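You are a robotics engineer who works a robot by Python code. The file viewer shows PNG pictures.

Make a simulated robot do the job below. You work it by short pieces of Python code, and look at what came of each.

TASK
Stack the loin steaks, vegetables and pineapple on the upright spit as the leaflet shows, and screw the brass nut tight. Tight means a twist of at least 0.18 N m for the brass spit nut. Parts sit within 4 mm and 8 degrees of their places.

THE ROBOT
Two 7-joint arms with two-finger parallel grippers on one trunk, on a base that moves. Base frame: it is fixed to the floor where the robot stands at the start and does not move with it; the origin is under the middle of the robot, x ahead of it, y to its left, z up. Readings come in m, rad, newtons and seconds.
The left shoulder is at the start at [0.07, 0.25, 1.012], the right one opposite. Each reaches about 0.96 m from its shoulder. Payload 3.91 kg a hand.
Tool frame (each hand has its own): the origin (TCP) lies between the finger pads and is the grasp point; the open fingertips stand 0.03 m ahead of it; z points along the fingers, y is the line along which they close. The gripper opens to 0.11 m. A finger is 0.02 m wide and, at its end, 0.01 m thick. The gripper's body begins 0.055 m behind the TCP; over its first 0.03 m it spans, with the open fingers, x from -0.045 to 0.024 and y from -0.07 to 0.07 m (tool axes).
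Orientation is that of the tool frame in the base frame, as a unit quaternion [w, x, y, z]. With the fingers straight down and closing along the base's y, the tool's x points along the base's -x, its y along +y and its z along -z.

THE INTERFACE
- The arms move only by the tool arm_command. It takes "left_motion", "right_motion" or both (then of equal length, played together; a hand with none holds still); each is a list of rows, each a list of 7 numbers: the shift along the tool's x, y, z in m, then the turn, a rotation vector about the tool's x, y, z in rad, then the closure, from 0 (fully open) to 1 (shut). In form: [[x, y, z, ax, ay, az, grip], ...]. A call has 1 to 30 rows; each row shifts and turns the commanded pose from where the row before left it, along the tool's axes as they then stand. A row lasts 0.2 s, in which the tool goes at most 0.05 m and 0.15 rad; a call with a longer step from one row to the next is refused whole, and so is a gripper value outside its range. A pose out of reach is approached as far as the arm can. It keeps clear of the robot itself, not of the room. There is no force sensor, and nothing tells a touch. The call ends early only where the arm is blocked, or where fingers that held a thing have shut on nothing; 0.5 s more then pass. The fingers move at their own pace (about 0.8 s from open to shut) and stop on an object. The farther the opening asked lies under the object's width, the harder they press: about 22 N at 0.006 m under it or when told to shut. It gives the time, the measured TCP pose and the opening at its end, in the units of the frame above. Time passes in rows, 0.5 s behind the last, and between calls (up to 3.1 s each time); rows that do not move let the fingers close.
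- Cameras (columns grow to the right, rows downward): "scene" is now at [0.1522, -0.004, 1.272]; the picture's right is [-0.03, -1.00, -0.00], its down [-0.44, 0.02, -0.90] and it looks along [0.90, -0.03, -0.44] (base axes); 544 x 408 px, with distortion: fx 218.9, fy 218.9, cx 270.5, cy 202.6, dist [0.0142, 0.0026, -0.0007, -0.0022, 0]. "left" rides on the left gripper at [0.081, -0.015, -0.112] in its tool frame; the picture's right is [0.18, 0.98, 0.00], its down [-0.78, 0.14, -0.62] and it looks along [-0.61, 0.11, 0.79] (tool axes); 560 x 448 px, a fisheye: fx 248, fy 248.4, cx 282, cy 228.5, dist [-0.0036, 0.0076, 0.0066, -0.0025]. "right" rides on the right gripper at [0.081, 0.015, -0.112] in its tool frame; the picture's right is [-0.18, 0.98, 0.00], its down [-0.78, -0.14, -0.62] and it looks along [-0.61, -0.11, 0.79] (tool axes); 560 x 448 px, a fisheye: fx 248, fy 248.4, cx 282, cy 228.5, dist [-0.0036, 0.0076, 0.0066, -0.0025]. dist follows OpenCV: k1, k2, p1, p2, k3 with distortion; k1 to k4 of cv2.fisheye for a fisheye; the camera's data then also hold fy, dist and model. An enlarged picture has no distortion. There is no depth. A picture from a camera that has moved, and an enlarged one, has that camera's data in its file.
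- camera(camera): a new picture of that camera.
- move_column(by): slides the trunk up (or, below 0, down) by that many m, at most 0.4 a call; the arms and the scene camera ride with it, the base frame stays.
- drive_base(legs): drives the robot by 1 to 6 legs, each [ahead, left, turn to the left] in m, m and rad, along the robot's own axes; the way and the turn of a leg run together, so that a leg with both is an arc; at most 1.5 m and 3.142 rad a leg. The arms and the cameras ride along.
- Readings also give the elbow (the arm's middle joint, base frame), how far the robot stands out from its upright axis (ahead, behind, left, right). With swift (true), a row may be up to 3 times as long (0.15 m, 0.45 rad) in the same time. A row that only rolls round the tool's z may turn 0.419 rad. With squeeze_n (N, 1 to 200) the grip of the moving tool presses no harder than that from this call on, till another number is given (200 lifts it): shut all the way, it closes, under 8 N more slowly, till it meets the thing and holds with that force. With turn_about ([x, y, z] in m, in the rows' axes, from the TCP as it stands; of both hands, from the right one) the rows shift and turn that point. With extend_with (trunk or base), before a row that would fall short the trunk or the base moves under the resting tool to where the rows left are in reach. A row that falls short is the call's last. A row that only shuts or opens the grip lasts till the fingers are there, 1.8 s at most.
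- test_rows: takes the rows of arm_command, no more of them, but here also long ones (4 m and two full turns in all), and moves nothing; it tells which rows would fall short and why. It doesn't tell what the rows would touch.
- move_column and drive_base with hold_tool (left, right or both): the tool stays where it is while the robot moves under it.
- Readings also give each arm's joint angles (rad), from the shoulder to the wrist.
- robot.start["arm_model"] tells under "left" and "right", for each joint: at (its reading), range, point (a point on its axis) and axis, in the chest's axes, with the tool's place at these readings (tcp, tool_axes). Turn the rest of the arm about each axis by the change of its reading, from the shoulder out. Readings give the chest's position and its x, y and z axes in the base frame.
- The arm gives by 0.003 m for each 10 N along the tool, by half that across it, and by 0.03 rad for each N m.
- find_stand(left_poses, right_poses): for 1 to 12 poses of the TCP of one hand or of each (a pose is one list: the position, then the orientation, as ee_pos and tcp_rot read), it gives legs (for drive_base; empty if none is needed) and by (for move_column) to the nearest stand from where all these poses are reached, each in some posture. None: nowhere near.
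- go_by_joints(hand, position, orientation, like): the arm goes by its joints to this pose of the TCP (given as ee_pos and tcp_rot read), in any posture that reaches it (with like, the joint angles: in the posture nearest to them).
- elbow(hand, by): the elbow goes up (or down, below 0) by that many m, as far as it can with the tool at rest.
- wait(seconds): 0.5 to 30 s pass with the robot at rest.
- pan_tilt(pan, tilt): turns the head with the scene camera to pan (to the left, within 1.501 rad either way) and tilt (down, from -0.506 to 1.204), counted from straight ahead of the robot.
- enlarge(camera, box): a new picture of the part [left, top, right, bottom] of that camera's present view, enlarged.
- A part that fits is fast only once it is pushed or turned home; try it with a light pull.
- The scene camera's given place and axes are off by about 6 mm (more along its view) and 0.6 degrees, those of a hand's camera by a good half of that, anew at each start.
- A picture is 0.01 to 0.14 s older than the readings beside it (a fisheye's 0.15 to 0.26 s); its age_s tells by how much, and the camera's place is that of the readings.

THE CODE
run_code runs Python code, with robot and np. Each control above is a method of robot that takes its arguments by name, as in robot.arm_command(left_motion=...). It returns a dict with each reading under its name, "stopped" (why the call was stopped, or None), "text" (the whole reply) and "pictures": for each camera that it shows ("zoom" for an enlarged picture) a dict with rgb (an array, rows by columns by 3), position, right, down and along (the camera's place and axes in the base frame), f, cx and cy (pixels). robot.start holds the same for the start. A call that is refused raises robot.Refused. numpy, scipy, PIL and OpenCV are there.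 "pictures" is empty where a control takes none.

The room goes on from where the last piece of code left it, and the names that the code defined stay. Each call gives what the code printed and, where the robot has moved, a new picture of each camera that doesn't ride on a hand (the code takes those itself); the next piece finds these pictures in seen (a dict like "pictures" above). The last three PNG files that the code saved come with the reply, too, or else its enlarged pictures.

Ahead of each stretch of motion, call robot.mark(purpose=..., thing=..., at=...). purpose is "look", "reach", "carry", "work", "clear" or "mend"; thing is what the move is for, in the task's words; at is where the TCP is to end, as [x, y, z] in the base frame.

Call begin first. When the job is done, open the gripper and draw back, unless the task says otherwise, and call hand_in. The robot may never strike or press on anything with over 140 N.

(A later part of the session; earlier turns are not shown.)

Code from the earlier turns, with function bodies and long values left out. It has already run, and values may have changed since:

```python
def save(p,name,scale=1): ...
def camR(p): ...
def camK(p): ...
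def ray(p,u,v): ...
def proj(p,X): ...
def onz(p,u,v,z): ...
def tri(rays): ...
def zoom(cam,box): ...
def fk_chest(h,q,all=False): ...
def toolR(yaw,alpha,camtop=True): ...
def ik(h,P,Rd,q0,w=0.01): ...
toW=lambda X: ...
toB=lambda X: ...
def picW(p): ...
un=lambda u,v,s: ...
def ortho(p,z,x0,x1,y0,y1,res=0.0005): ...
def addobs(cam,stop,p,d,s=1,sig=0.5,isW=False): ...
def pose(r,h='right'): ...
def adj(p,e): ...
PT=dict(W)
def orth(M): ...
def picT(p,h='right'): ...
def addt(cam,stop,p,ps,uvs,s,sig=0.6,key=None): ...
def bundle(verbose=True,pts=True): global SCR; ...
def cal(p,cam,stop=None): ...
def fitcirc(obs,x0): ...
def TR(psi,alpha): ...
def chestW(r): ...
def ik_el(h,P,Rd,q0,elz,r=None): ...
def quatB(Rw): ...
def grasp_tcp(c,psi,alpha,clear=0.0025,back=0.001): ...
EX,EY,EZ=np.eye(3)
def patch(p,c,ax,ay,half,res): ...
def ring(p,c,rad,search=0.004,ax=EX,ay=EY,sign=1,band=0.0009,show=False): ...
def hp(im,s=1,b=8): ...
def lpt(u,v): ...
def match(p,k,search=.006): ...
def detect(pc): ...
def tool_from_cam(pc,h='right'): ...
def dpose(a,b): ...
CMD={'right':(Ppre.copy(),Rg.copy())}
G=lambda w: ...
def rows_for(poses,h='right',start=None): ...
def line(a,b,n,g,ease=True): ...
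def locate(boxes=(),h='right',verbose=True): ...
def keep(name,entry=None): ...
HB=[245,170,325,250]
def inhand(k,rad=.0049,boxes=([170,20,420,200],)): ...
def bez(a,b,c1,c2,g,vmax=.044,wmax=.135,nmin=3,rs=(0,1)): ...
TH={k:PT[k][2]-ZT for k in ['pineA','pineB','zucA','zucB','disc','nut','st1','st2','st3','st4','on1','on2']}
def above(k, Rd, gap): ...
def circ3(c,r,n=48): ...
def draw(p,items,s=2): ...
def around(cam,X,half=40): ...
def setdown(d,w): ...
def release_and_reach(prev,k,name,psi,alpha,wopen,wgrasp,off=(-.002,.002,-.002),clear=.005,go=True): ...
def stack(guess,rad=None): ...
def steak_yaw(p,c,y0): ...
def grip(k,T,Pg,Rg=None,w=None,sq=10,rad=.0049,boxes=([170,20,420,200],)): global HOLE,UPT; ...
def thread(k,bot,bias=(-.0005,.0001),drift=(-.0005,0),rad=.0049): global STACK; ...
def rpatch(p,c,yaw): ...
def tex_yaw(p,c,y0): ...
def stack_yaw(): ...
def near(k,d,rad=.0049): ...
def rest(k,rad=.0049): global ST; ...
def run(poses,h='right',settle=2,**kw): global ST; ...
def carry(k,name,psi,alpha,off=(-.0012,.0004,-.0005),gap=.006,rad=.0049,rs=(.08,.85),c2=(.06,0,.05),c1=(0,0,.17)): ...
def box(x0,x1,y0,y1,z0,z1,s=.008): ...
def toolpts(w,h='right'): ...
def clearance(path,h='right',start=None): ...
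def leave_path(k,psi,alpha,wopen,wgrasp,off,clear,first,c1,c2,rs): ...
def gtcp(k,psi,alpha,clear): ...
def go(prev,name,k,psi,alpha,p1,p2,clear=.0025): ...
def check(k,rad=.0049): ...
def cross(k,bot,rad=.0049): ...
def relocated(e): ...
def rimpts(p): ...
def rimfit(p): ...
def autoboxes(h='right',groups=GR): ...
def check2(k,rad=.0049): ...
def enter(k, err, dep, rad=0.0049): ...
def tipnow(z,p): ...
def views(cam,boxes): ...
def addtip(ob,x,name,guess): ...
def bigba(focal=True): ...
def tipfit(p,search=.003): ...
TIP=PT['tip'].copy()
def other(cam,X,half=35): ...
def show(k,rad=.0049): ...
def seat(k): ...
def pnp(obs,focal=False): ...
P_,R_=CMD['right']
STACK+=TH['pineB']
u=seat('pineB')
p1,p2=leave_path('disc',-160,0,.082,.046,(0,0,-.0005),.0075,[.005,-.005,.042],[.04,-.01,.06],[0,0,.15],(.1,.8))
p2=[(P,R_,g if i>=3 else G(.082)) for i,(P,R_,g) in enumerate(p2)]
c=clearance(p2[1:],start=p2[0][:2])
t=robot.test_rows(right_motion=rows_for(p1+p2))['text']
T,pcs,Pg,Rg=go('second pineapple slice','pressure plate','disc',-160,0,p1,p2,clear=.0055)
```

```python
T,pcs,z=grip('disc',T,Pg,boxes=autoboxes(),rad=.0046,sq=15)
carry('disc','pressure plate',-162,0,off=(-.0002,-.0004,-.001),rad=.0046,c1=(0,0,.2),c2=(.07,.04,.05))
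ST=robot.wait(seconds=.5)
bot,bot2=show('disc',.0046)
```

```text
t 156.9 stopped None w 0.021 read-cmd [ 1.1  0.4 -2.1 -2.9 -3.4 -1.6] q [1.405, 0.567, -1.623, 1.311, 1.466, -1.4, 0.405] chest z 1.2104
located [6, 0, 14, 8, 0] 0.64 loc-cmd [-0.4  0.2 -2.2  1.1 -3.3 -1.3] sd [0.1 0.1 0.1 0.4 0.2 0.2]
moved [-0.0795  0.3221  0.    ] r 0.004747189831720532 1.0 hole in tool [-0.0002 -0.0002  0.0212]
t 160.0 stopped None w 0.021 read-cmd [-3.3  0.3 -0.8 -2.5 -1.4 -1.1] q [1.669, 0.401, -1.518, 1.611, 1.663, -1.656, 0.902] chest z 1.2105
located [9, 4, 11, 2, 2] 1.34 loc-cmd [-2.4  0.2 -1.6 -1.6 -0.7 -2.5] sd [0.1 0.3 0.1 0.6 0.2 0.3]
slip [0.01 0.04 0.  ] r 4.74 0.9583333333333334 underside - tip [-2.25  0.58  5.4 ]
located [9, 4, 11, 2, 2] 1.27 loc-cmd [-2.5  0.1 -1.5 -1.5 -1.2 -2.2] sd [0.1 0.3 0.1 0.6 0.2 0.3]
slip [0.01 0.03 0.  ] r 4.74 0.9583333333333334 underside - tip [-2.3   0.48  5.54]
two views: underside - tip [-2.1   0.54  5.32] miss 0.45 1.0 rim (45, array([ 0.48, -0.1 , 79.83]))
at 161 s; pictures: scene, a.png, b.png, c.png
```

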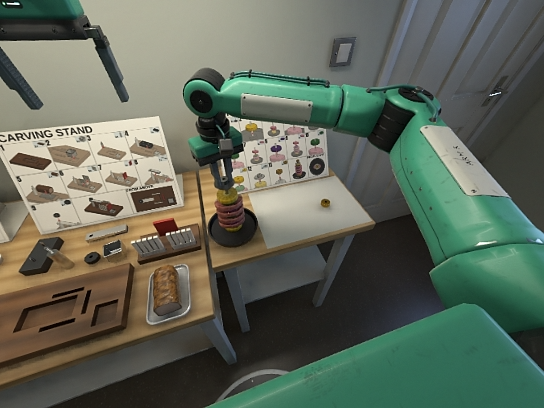

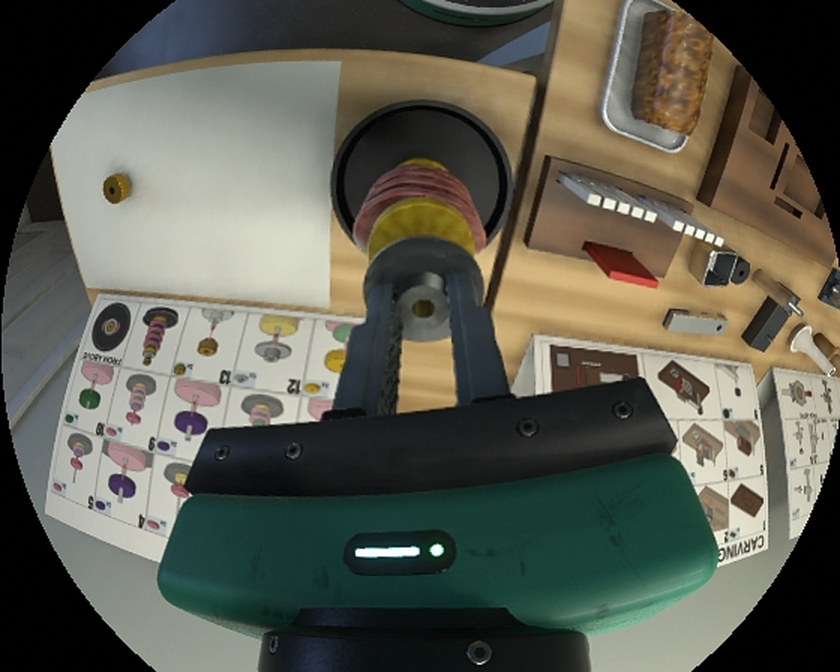

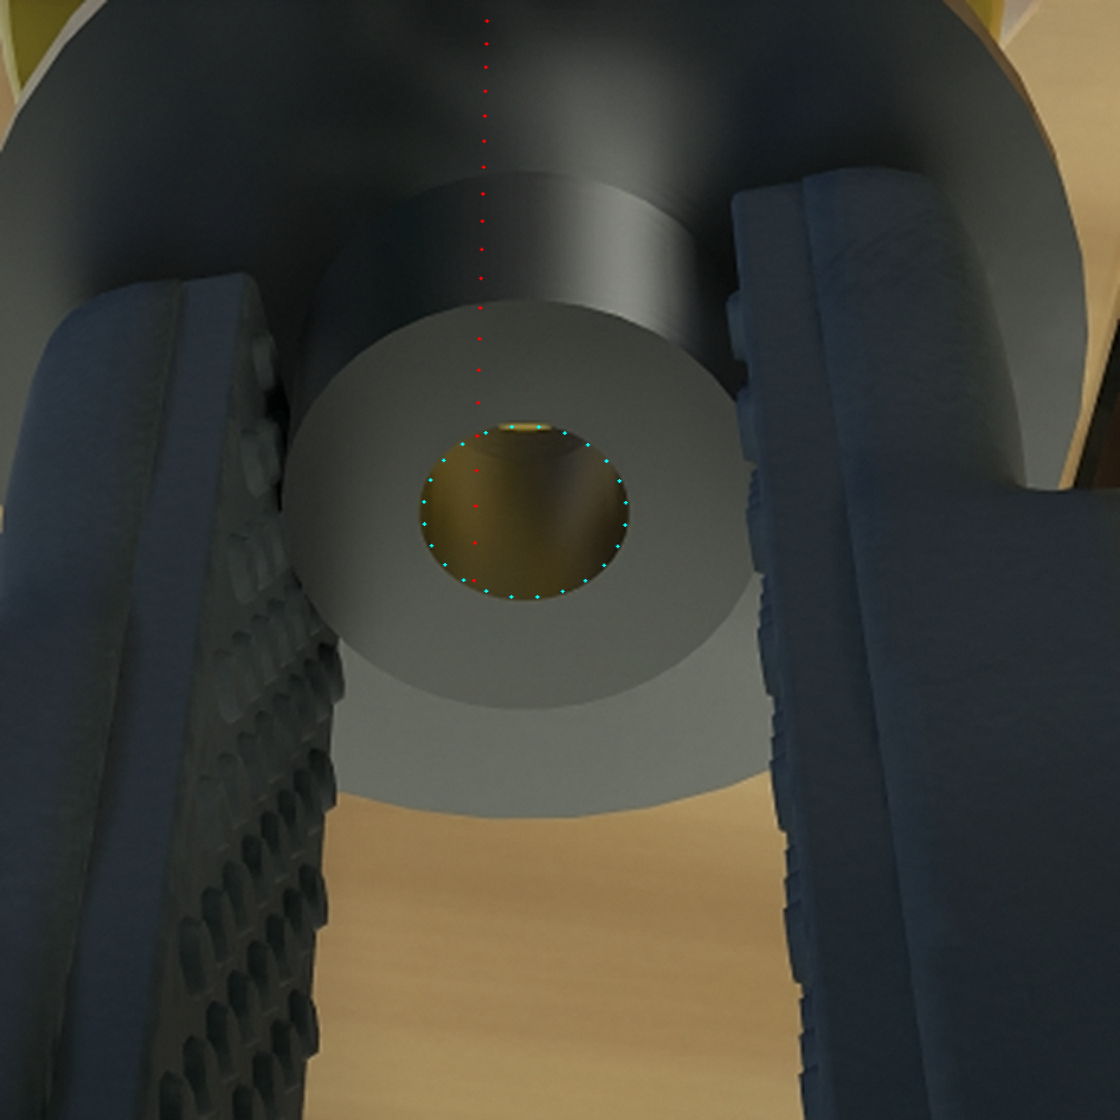

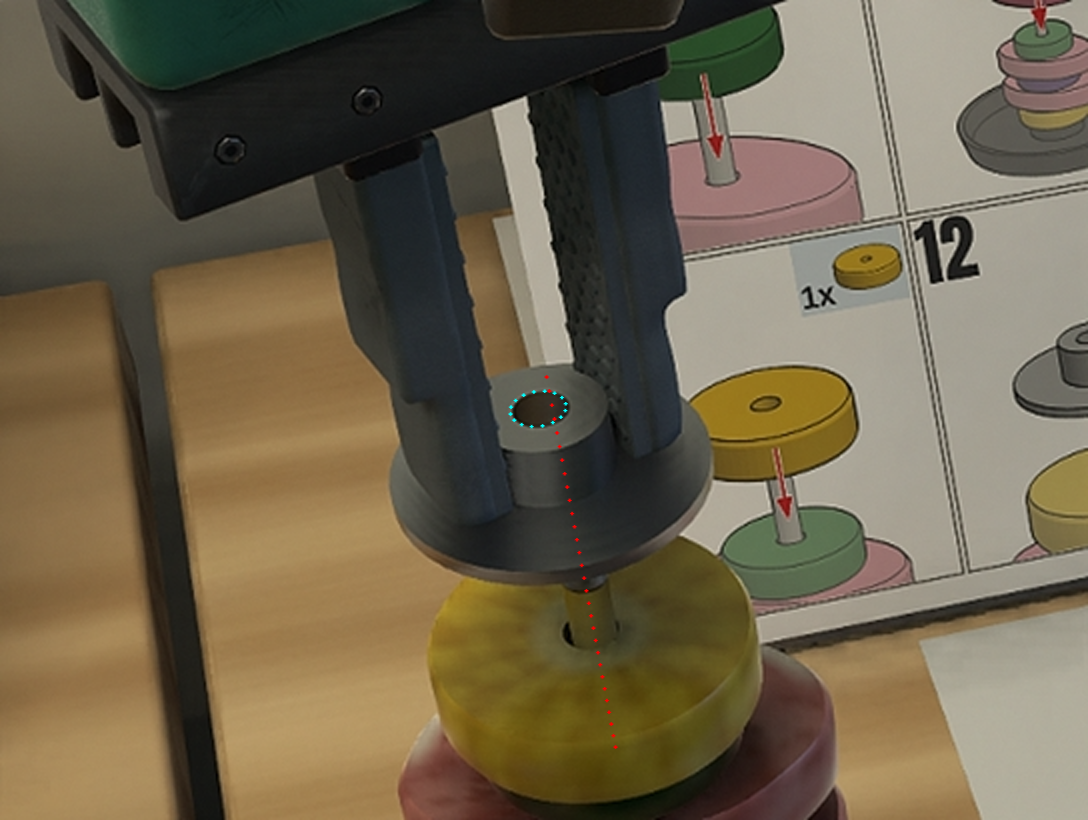

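```python
P_,R_=CMD['right']; run([(P_+np.array([.0012,-.0003,-.0028]),R_,1.0)],settle=4)
bot,bot2=show('disc',.0047); e=(bot+bot2)/2-TIP+np.array([.0003,0,0]); print(e)
if np.abs(e[:2]).max()<.0011:
    P_,R_=CMD['right']; run(line(CMD['right'],(P_+np.array([-e[0]*.3,-e[1]*.3,-e[2]-.019]),R_),4,1.0))
    T,pcs,z,bot,bot2,p=check2('disc',.0047); top=bot+EZ*TH['disc']; print(tipfit(z))
    save(draw(z,[(circ3(TIP,.003),(255,0,0)),(circ3(np.r_[TIP[:2],top[2]],.004),(0,255,0))])[300:820,300:820],'b.png',1.5); save(p,'c.png',2)
```

```text
t 161.6 stopped None w 0.021 read-cmd [-2.3  0.7  1.1 -2.5 -1.4 -1.1] q [1.665, 0.405, -1.52, 1.614, 1.66, -1.655, 0.901] chest z 1.2105
located [9, 4, 11, 2, 2] 1.47 loc-cmd [-2.   0.1 -1.1 -1.9 -1.3 -2.4] sd [0.1 0.3 0.1 0.6 0.2 0.3]
slip [0.01 0.04 0.  ] r 4.74 0.9583333333333334 underside - tip [-0.59  0.2   3.13]
two views: underside - tip [-0.47  0.29  2.91] miss 0.3 1.0 rim (41, array([ 0.56, -0.18, 79.78]))
[-0.0002  0.0002  0.003 ]
t 162.9 stopped None w 0.021 read-cmd [-1.7  1.4  0.  -2.5 -1.4 -1.1] q [1.634, 0.412, -1.532, 1.625, 1.63, -1.628, 0.902] chest z 1.2111
located [9, 4, 12, 2, 2] 1.43 loc-cmd [-0.7 -0.   0.1  0.1  0.2 -2.3] sd [0.1 0.2 0.1 0.5 0.2 0.3]
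slip [-0.02  0.04  0.  ] r 4.76 0.7916666666666666 underside - tip [  0.67   0.06 -17.75]
two views: underside - tip [  0.75   0.3  -18.2 ] miss 0.25 0.78 rim (36, array([ 0.53, -0.24, 79.69]))
(array([-0.26,  0.52]), 0.9)
at 163 s; pictures: scene, a.png, b.png, c.png
```

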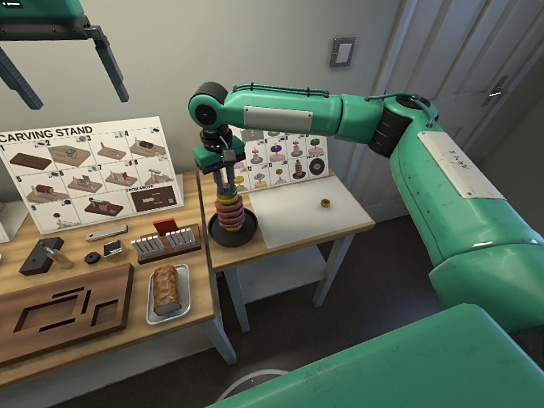

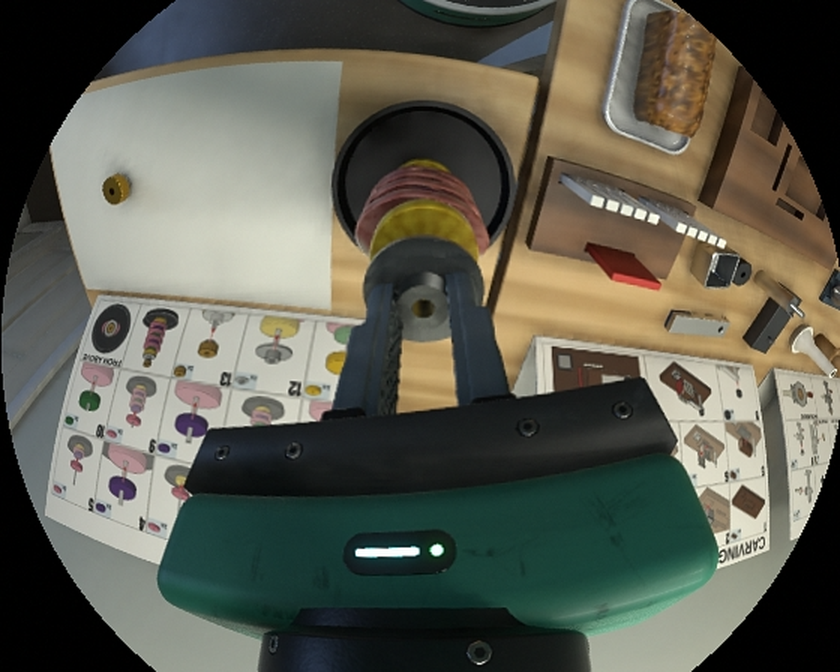

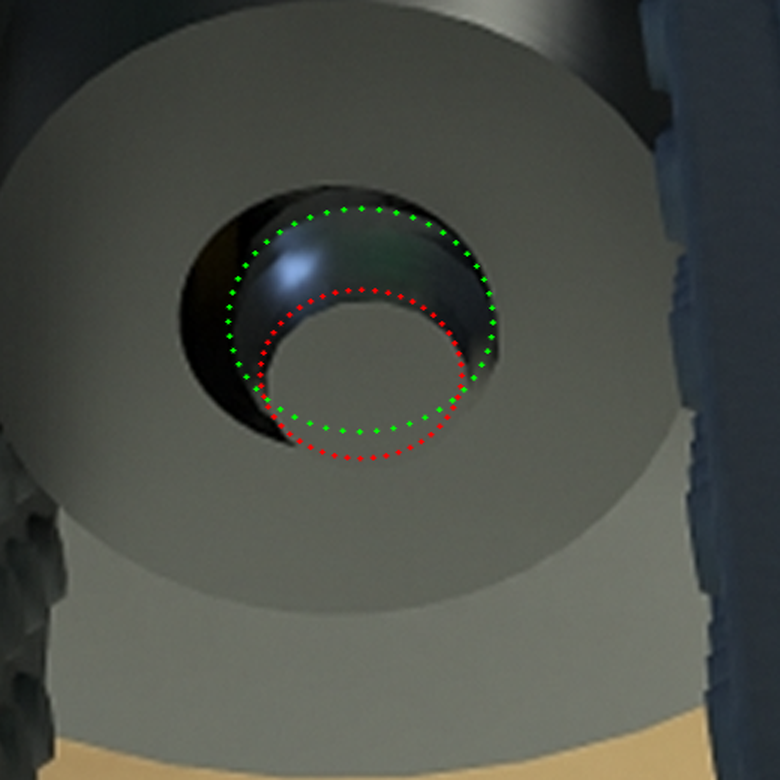

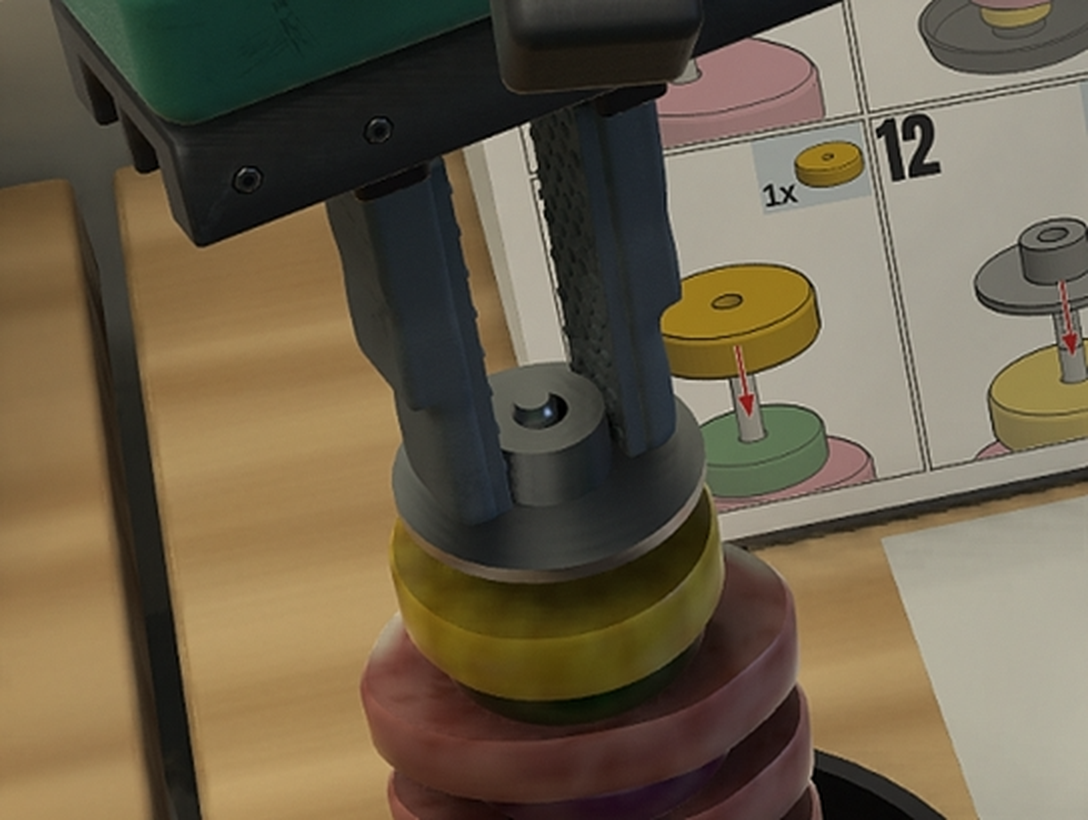

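```python
P_,R_=CMD['right']; run(line(CMD['right'],(P_+np.array([-.0008,0,-.012]),R_),2,1.0)); STACK+=TH['disc']; u=seat('disc')
assert abs(u[2])<.0025
p1,p2=leave_path('nut',-150,0,.05,.056,(0,0,-.001),.007,[.002,-.004,.04],[.04,-.01,.06],[0,0,.15],(.1,.8))
c=clearance(p2[1:],start=p2[0][:2]);print(len(p2),c);t=robot.test_rows(right_motion=rows_for(p1+p2))['text'];print(t)
assert 'every row' in t and c['rod'][0]>.01
T,pcs,Pg,Rg=go('pressure plate','brass spit nut','nut',-150,0,p1,p2,clear=.004)
save(stack(STACK,.011),'b.png'); save(zoom('right',HB),'c.png',1.5)
```

```text
t 163.8 stopped None w 0.021 read-cmd [-1.  -0.2 -1.3 -2.5 -1.4 -1.1] q [1.616, 0.41, -1.541, 1.628, 1.614, -1.616, 0.906] chest z 1.211
located [12, 4, 11, 2, 2] 1.46 loc-cmd [-1.3 -0.1 -0.3 -2.8 -1.3 -2.7] sd [0.1 0.2 0.1 0.5 0.3 0.2]
underside - seat [-0.7 -0.2  0.4]
16 {'rod': (0.0196, 1), 'stack': (0.0153, 0), 'tray': (0.1298, 8), 'leaflet': (0.108, 14), 'rack': (0.0773, 0)}
every row is in reach
t 164.5 stopped None w 0.0497 read-cmd [-1.2  0.1  0.1 -4.9 -2.8 -1.1] q [1.616, 0.408, -1.541, 1.627, 1.614, -1.616, 0.904] chest z 1.211
t 168.8 stopped None w 0.0562 read-cmd [ 0.2  0.7 -1.4  0.3  2.  -1.6] q [1.379, 1.019, -1.625, 1.625, 1.454, -1.356, 0.098] chest z 1.2115
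located [3, 1, 1, 14, 0] 1.0 loc-cmd [ 0.4  0.9 -1.7  2.6  1.5 -2.7] sd [0.1 0.1 0.2 0.5 0.2 0.2]
tool-goal [ 0.4  0.9  2.3  2.6  1.5 -2.7]
stack top by hole 1.0313 expected 1.032 side 0.1 0.75
at 169 s; pictures: scene, a.png, b.png, c.png
```

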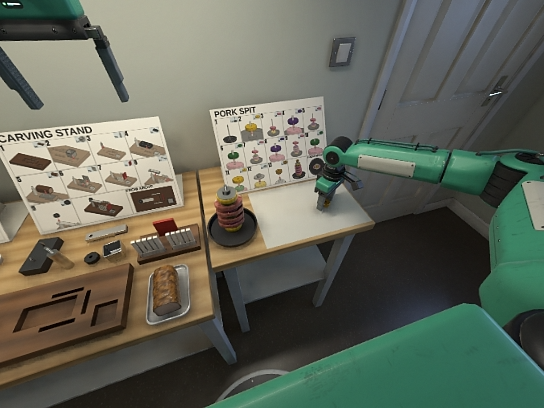

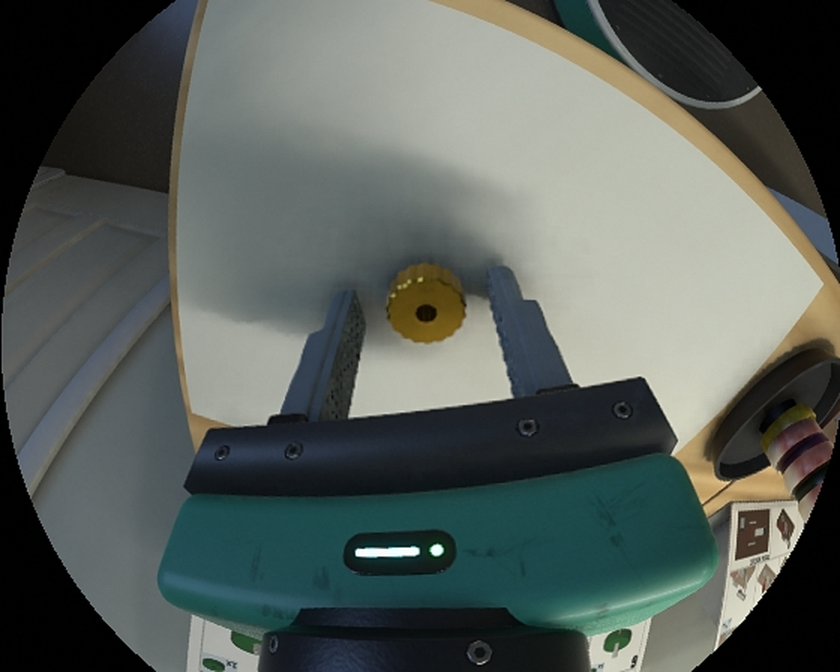

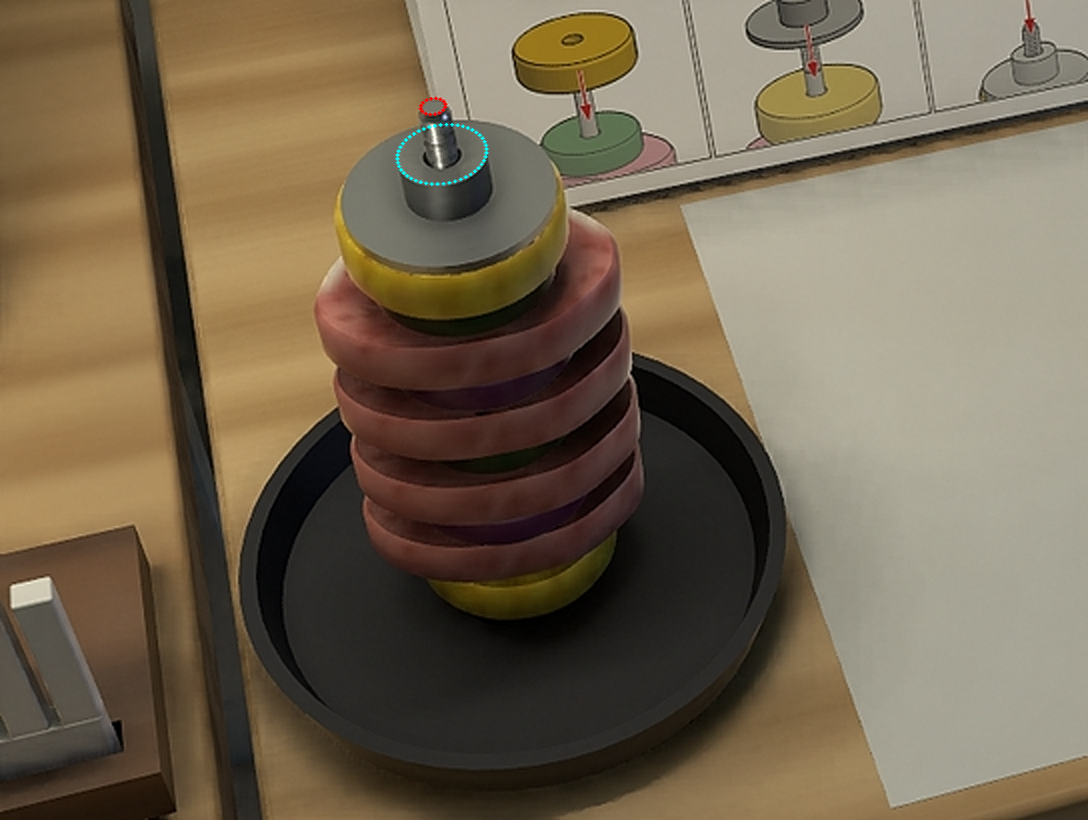

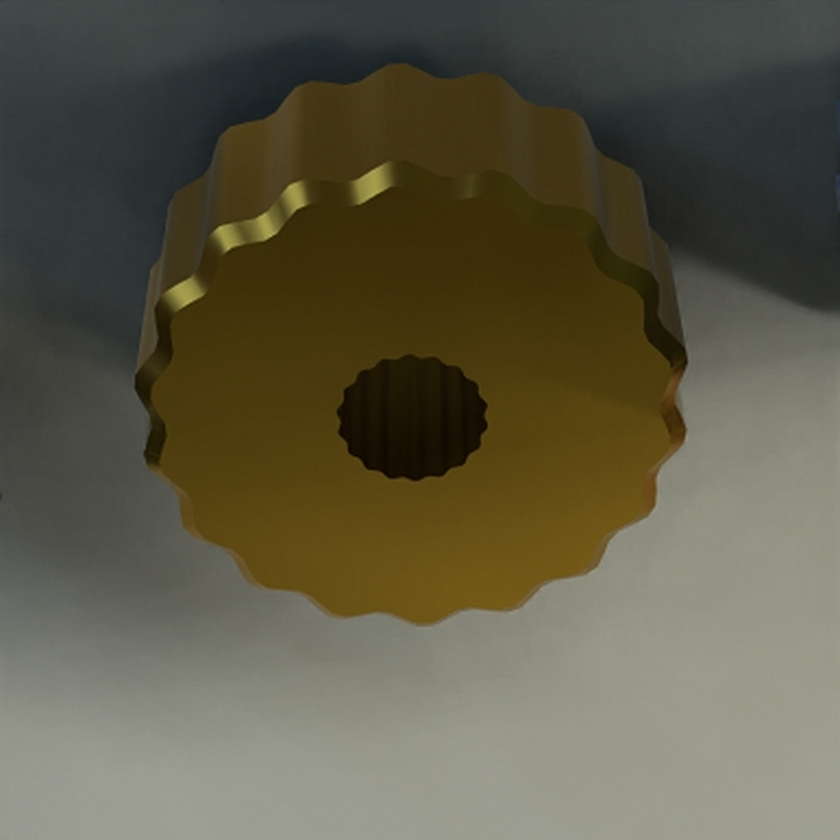

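```python
T,pcs,z=grip('nut',T,Pg+np.array([.0003,.0001,0]),boxes=autoboxes(),rad=.0043,sq=15)
ZNUT0=z; TNUT0=T
carry('nut','brass spit nut',-145,0,off=(-.0006,-.0004,-.001),rad=.0043,c1=(0,0,.2),c2=(.07,0,.05),gap=.0055)
ST=robot.wait(seconds=.5)
bot,bot2=show('nut',.0043)
```

```text
t 170.1 stopped None w 0.0311 read-cmd [ 0.8  1.8 -1.2  2.3  1.7 -0. ] q [1.374, 1.021, -1.623, 1.628, 1.45, -1.351, 0.101] chest z 1.2115
located [1, 1, 0, 14, 0] 0.6 loc-cmd [-0.4  1.  -2.   5.8  1.9 -3.4] sd [0.2 0.4 0.4 0.5 0.3 0.5]
moved [-0.3481  0.2559  0.    ] r 0.0043183666944798145 1.0 hole in tool [ 0.0001 -0.0002  0.0137]
t 174.5 stopped None w 0.0311 read-cmd [-0.4  1.2 -1.4 -4.4 -3.5 -3.6] q [1.653, 0.403, -1.504, 1.609, 1.649, -1.669, 0.602] chest z 1.2112
located [17, 6, 13, 0, 3] 1.13 loc-cmd [-1.3  1.1 -1.6 -2.7 -4.4 -2.8] sd [0.1 0.4 0.1 0.9 0.3 0.5]
slip [-0.03  0.02  0.  ] r 4.31 0.9722222222222222 underside - tip [-0.58  1.34  4.87]
located [18, 6, 13, 0, 3] 1.17 loc-cmd [-0.3  0.8 -1.8 -2.7 -4.4 -2.7] sd [0.1 0.4 0.1 0.9 0.3 0.5]
slip [-0.03  0.08  0.  ] r 4.37 0.9722222222222222 underside - tip [0.46 1.03 4.69]
two views: underside - tip [0.85 0.34 5.69] miss 0.22 1.0 rim (42, array([ 0.71, -0.17, 79.69]))
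at 175 s; pictures: scene, a.png, b.png, c.png
```

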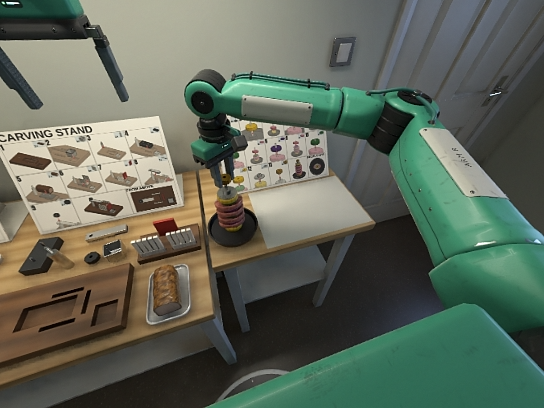

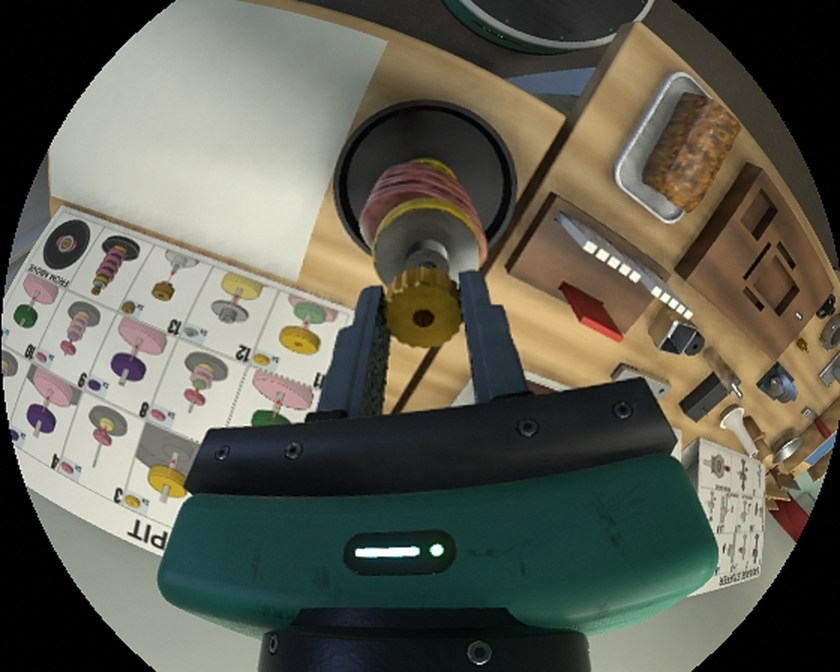

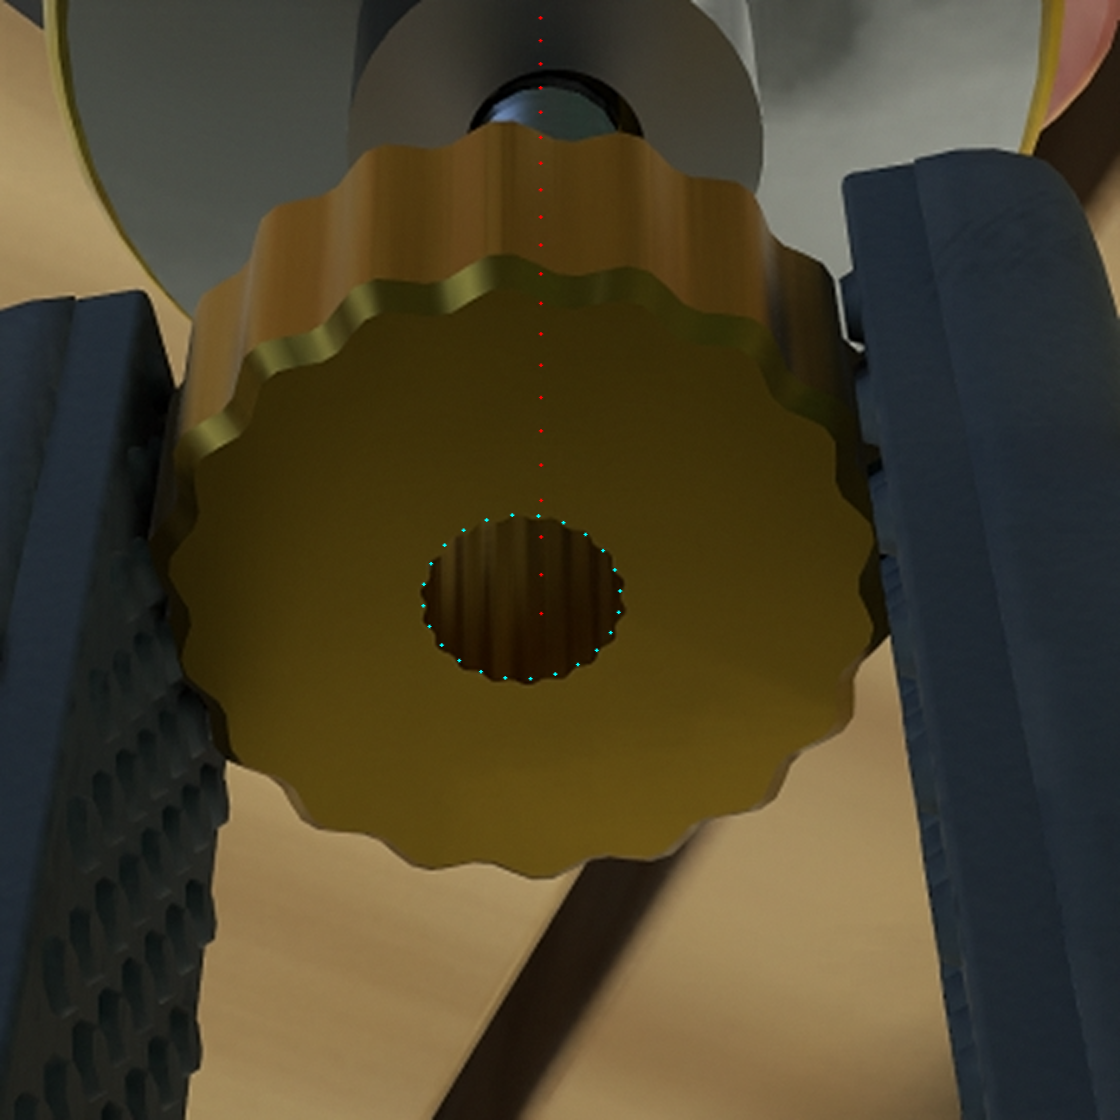

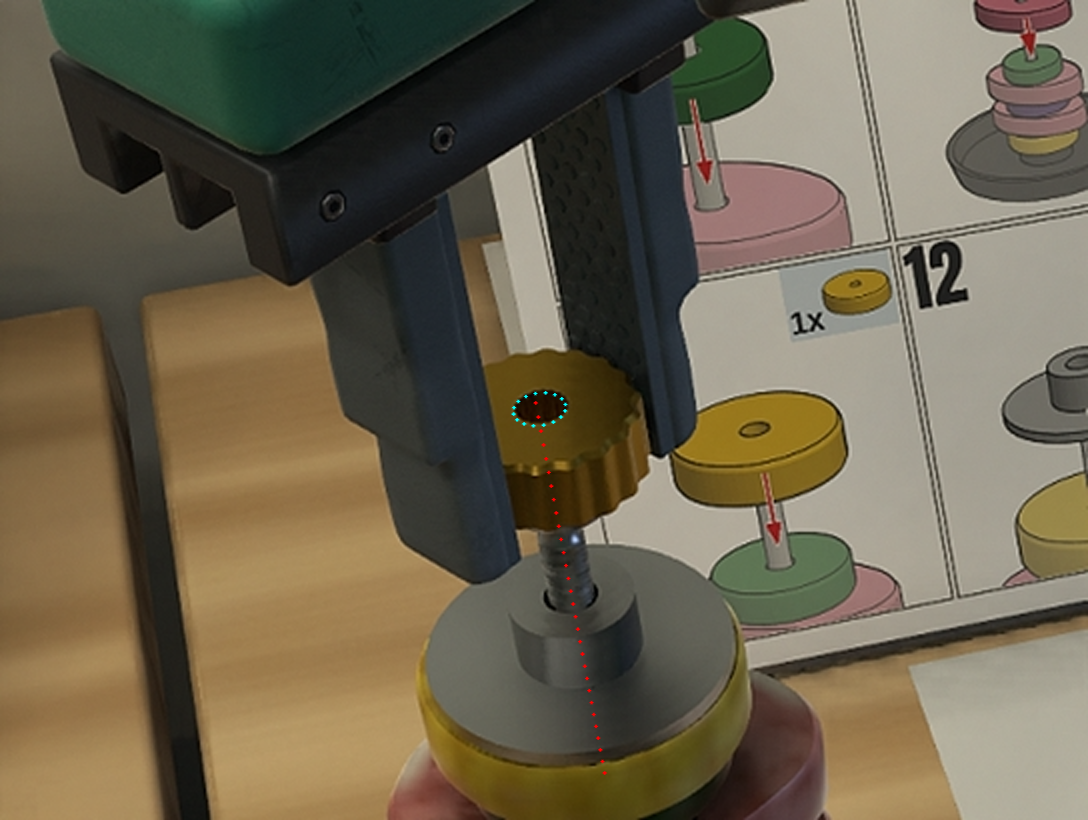

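```python
P_,R_=CMD['right']; run([(P_+np.array([-.0011,-.0003,-.0032]),R_,1.0)],settle=4)
bot,bot2=show('nut',.0043); e=(bot+bot2)/2-TIP+np.array([.0003,-.0002,0]); print(e*1000)
if np.abs(e[:2]).max()<.0008:
    P_,R_=CMD['right']; run(line(CMD['right'],(P_+np.array([-e[0]*.4,-e[1]*.4,-e[2]-.0035]),R_),3,1.0),settle=3)
    bot,bot2=show('nut',.0043)
```

```text
t 176.1 stopped None w 0.0311 read-cmd [-0.6  1.3 -0.6 -6.2 -1.3 -0.7] q [1.649, 0.4, -1.506, 1.611, 1.646, -1.665, 0.606] chest z 1.2112
located [18, 6, 13, 0, 3] 1.2 loc-cmd [-1.2  0.4 -1.2 -2.7 -4.1 -2.4] sd [0.1 0.4 0.1 0.9 0.3 0.5]
slip [-0.04  0.07  0.  ] r 4.36 0.9722222222222222 underside - tip [-1.52  0.41  2.12]
two views: underside - tip [-1.29  0.08  2.49] miss 0.26 1.0 rim (39, array([ 0.75, -0.11, 79.72]))
[-1.1035  0.0451  2.3033]
at 176 s; pictures: scene, a.png, b.png, c.png
```

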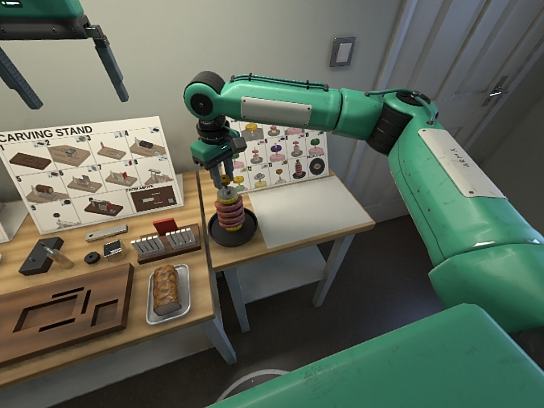

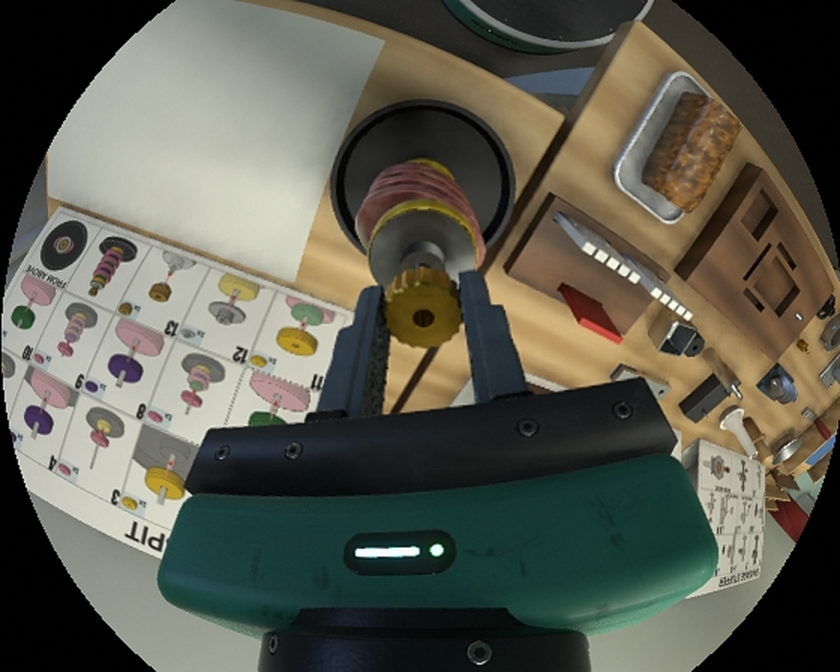

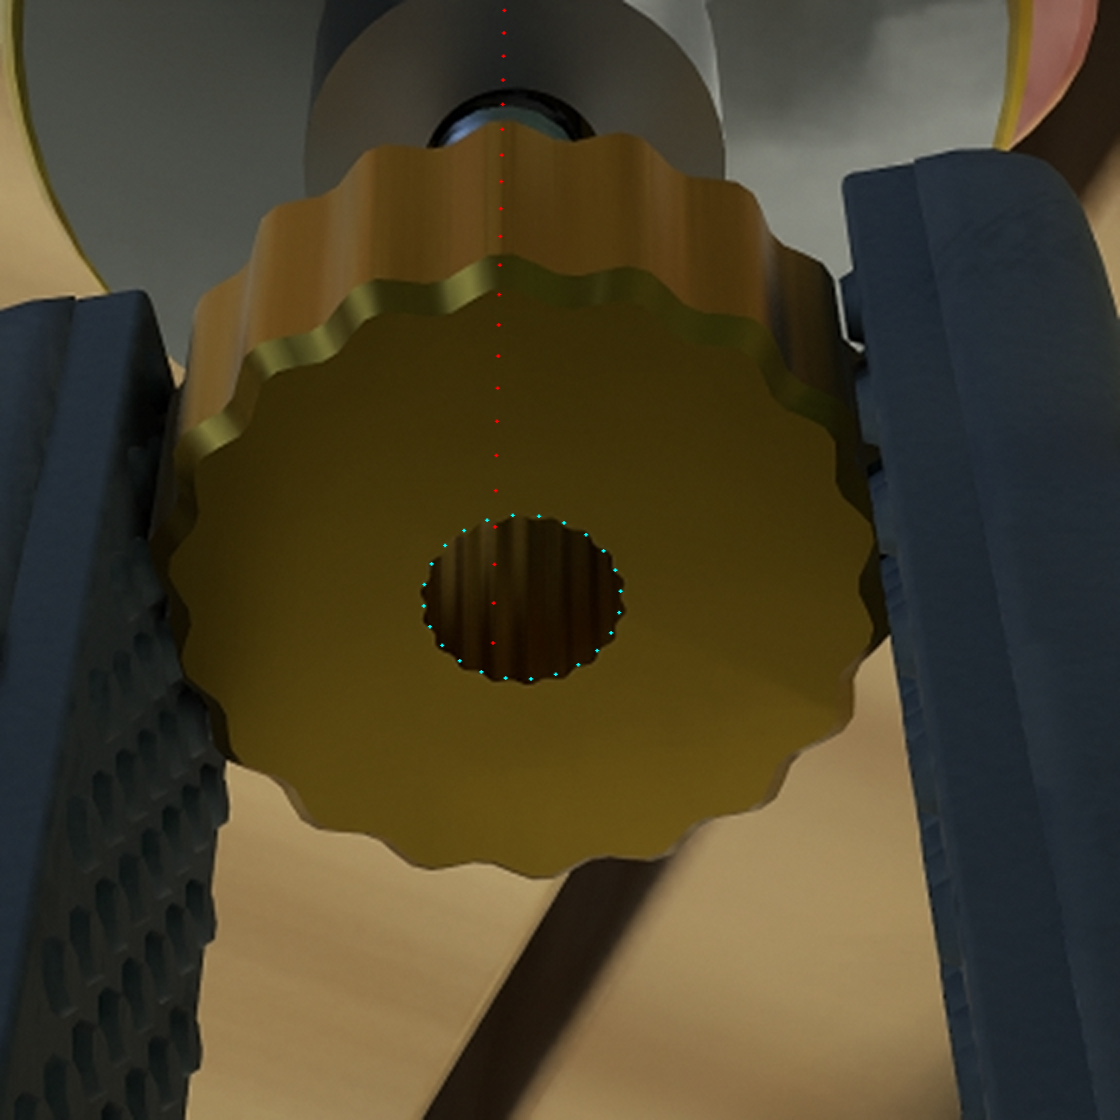

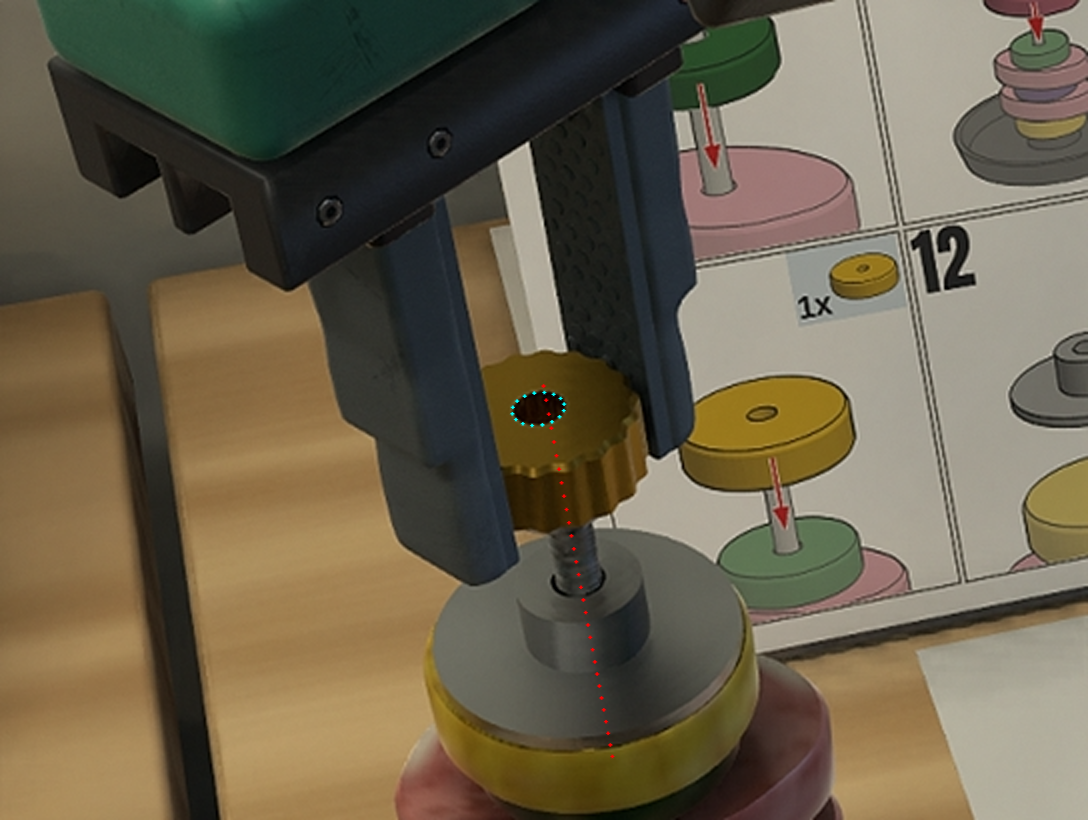

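```python
P_,R_=CMD['right']; a=(P_+np.array([.0007,0,-.001]),R_)
run([(a[0],R_,1.)]+line(a,(a[0]-EZ*.0048,R_),3,1.0),settle=3)
bot,bot2=show('nut',.0043)
```

```text
t 177.6 stopped None w 0.0311 read-cmd [-0.9  0.9  0.4 -6.2 -1.3 -0.7] q [1.649, 0.403, -1.518, 1.614, 1.644, -1.653, 0.606] chest z 1.2117
located [17, 6, 13, 0, 3] 1.19 loc-cmd [-0.8  0.4 -0.2 -3.  -4.  -2.6] sd [0.1 0.4 0.1 0.9 0.3 0.5]
slip [-0.02  0.03  0.  ] r 4.3 1.0 underside - tip [-0.44  0.33 -2.7 ]
two views: underside - tip [-0.22  0.1  -2.55] miss 0.4 1.0 rim (40, array([ 0.72, -0.08, 79.7 ]))
at 178 s; pictures: scene, a.png, b.png, c.png
```

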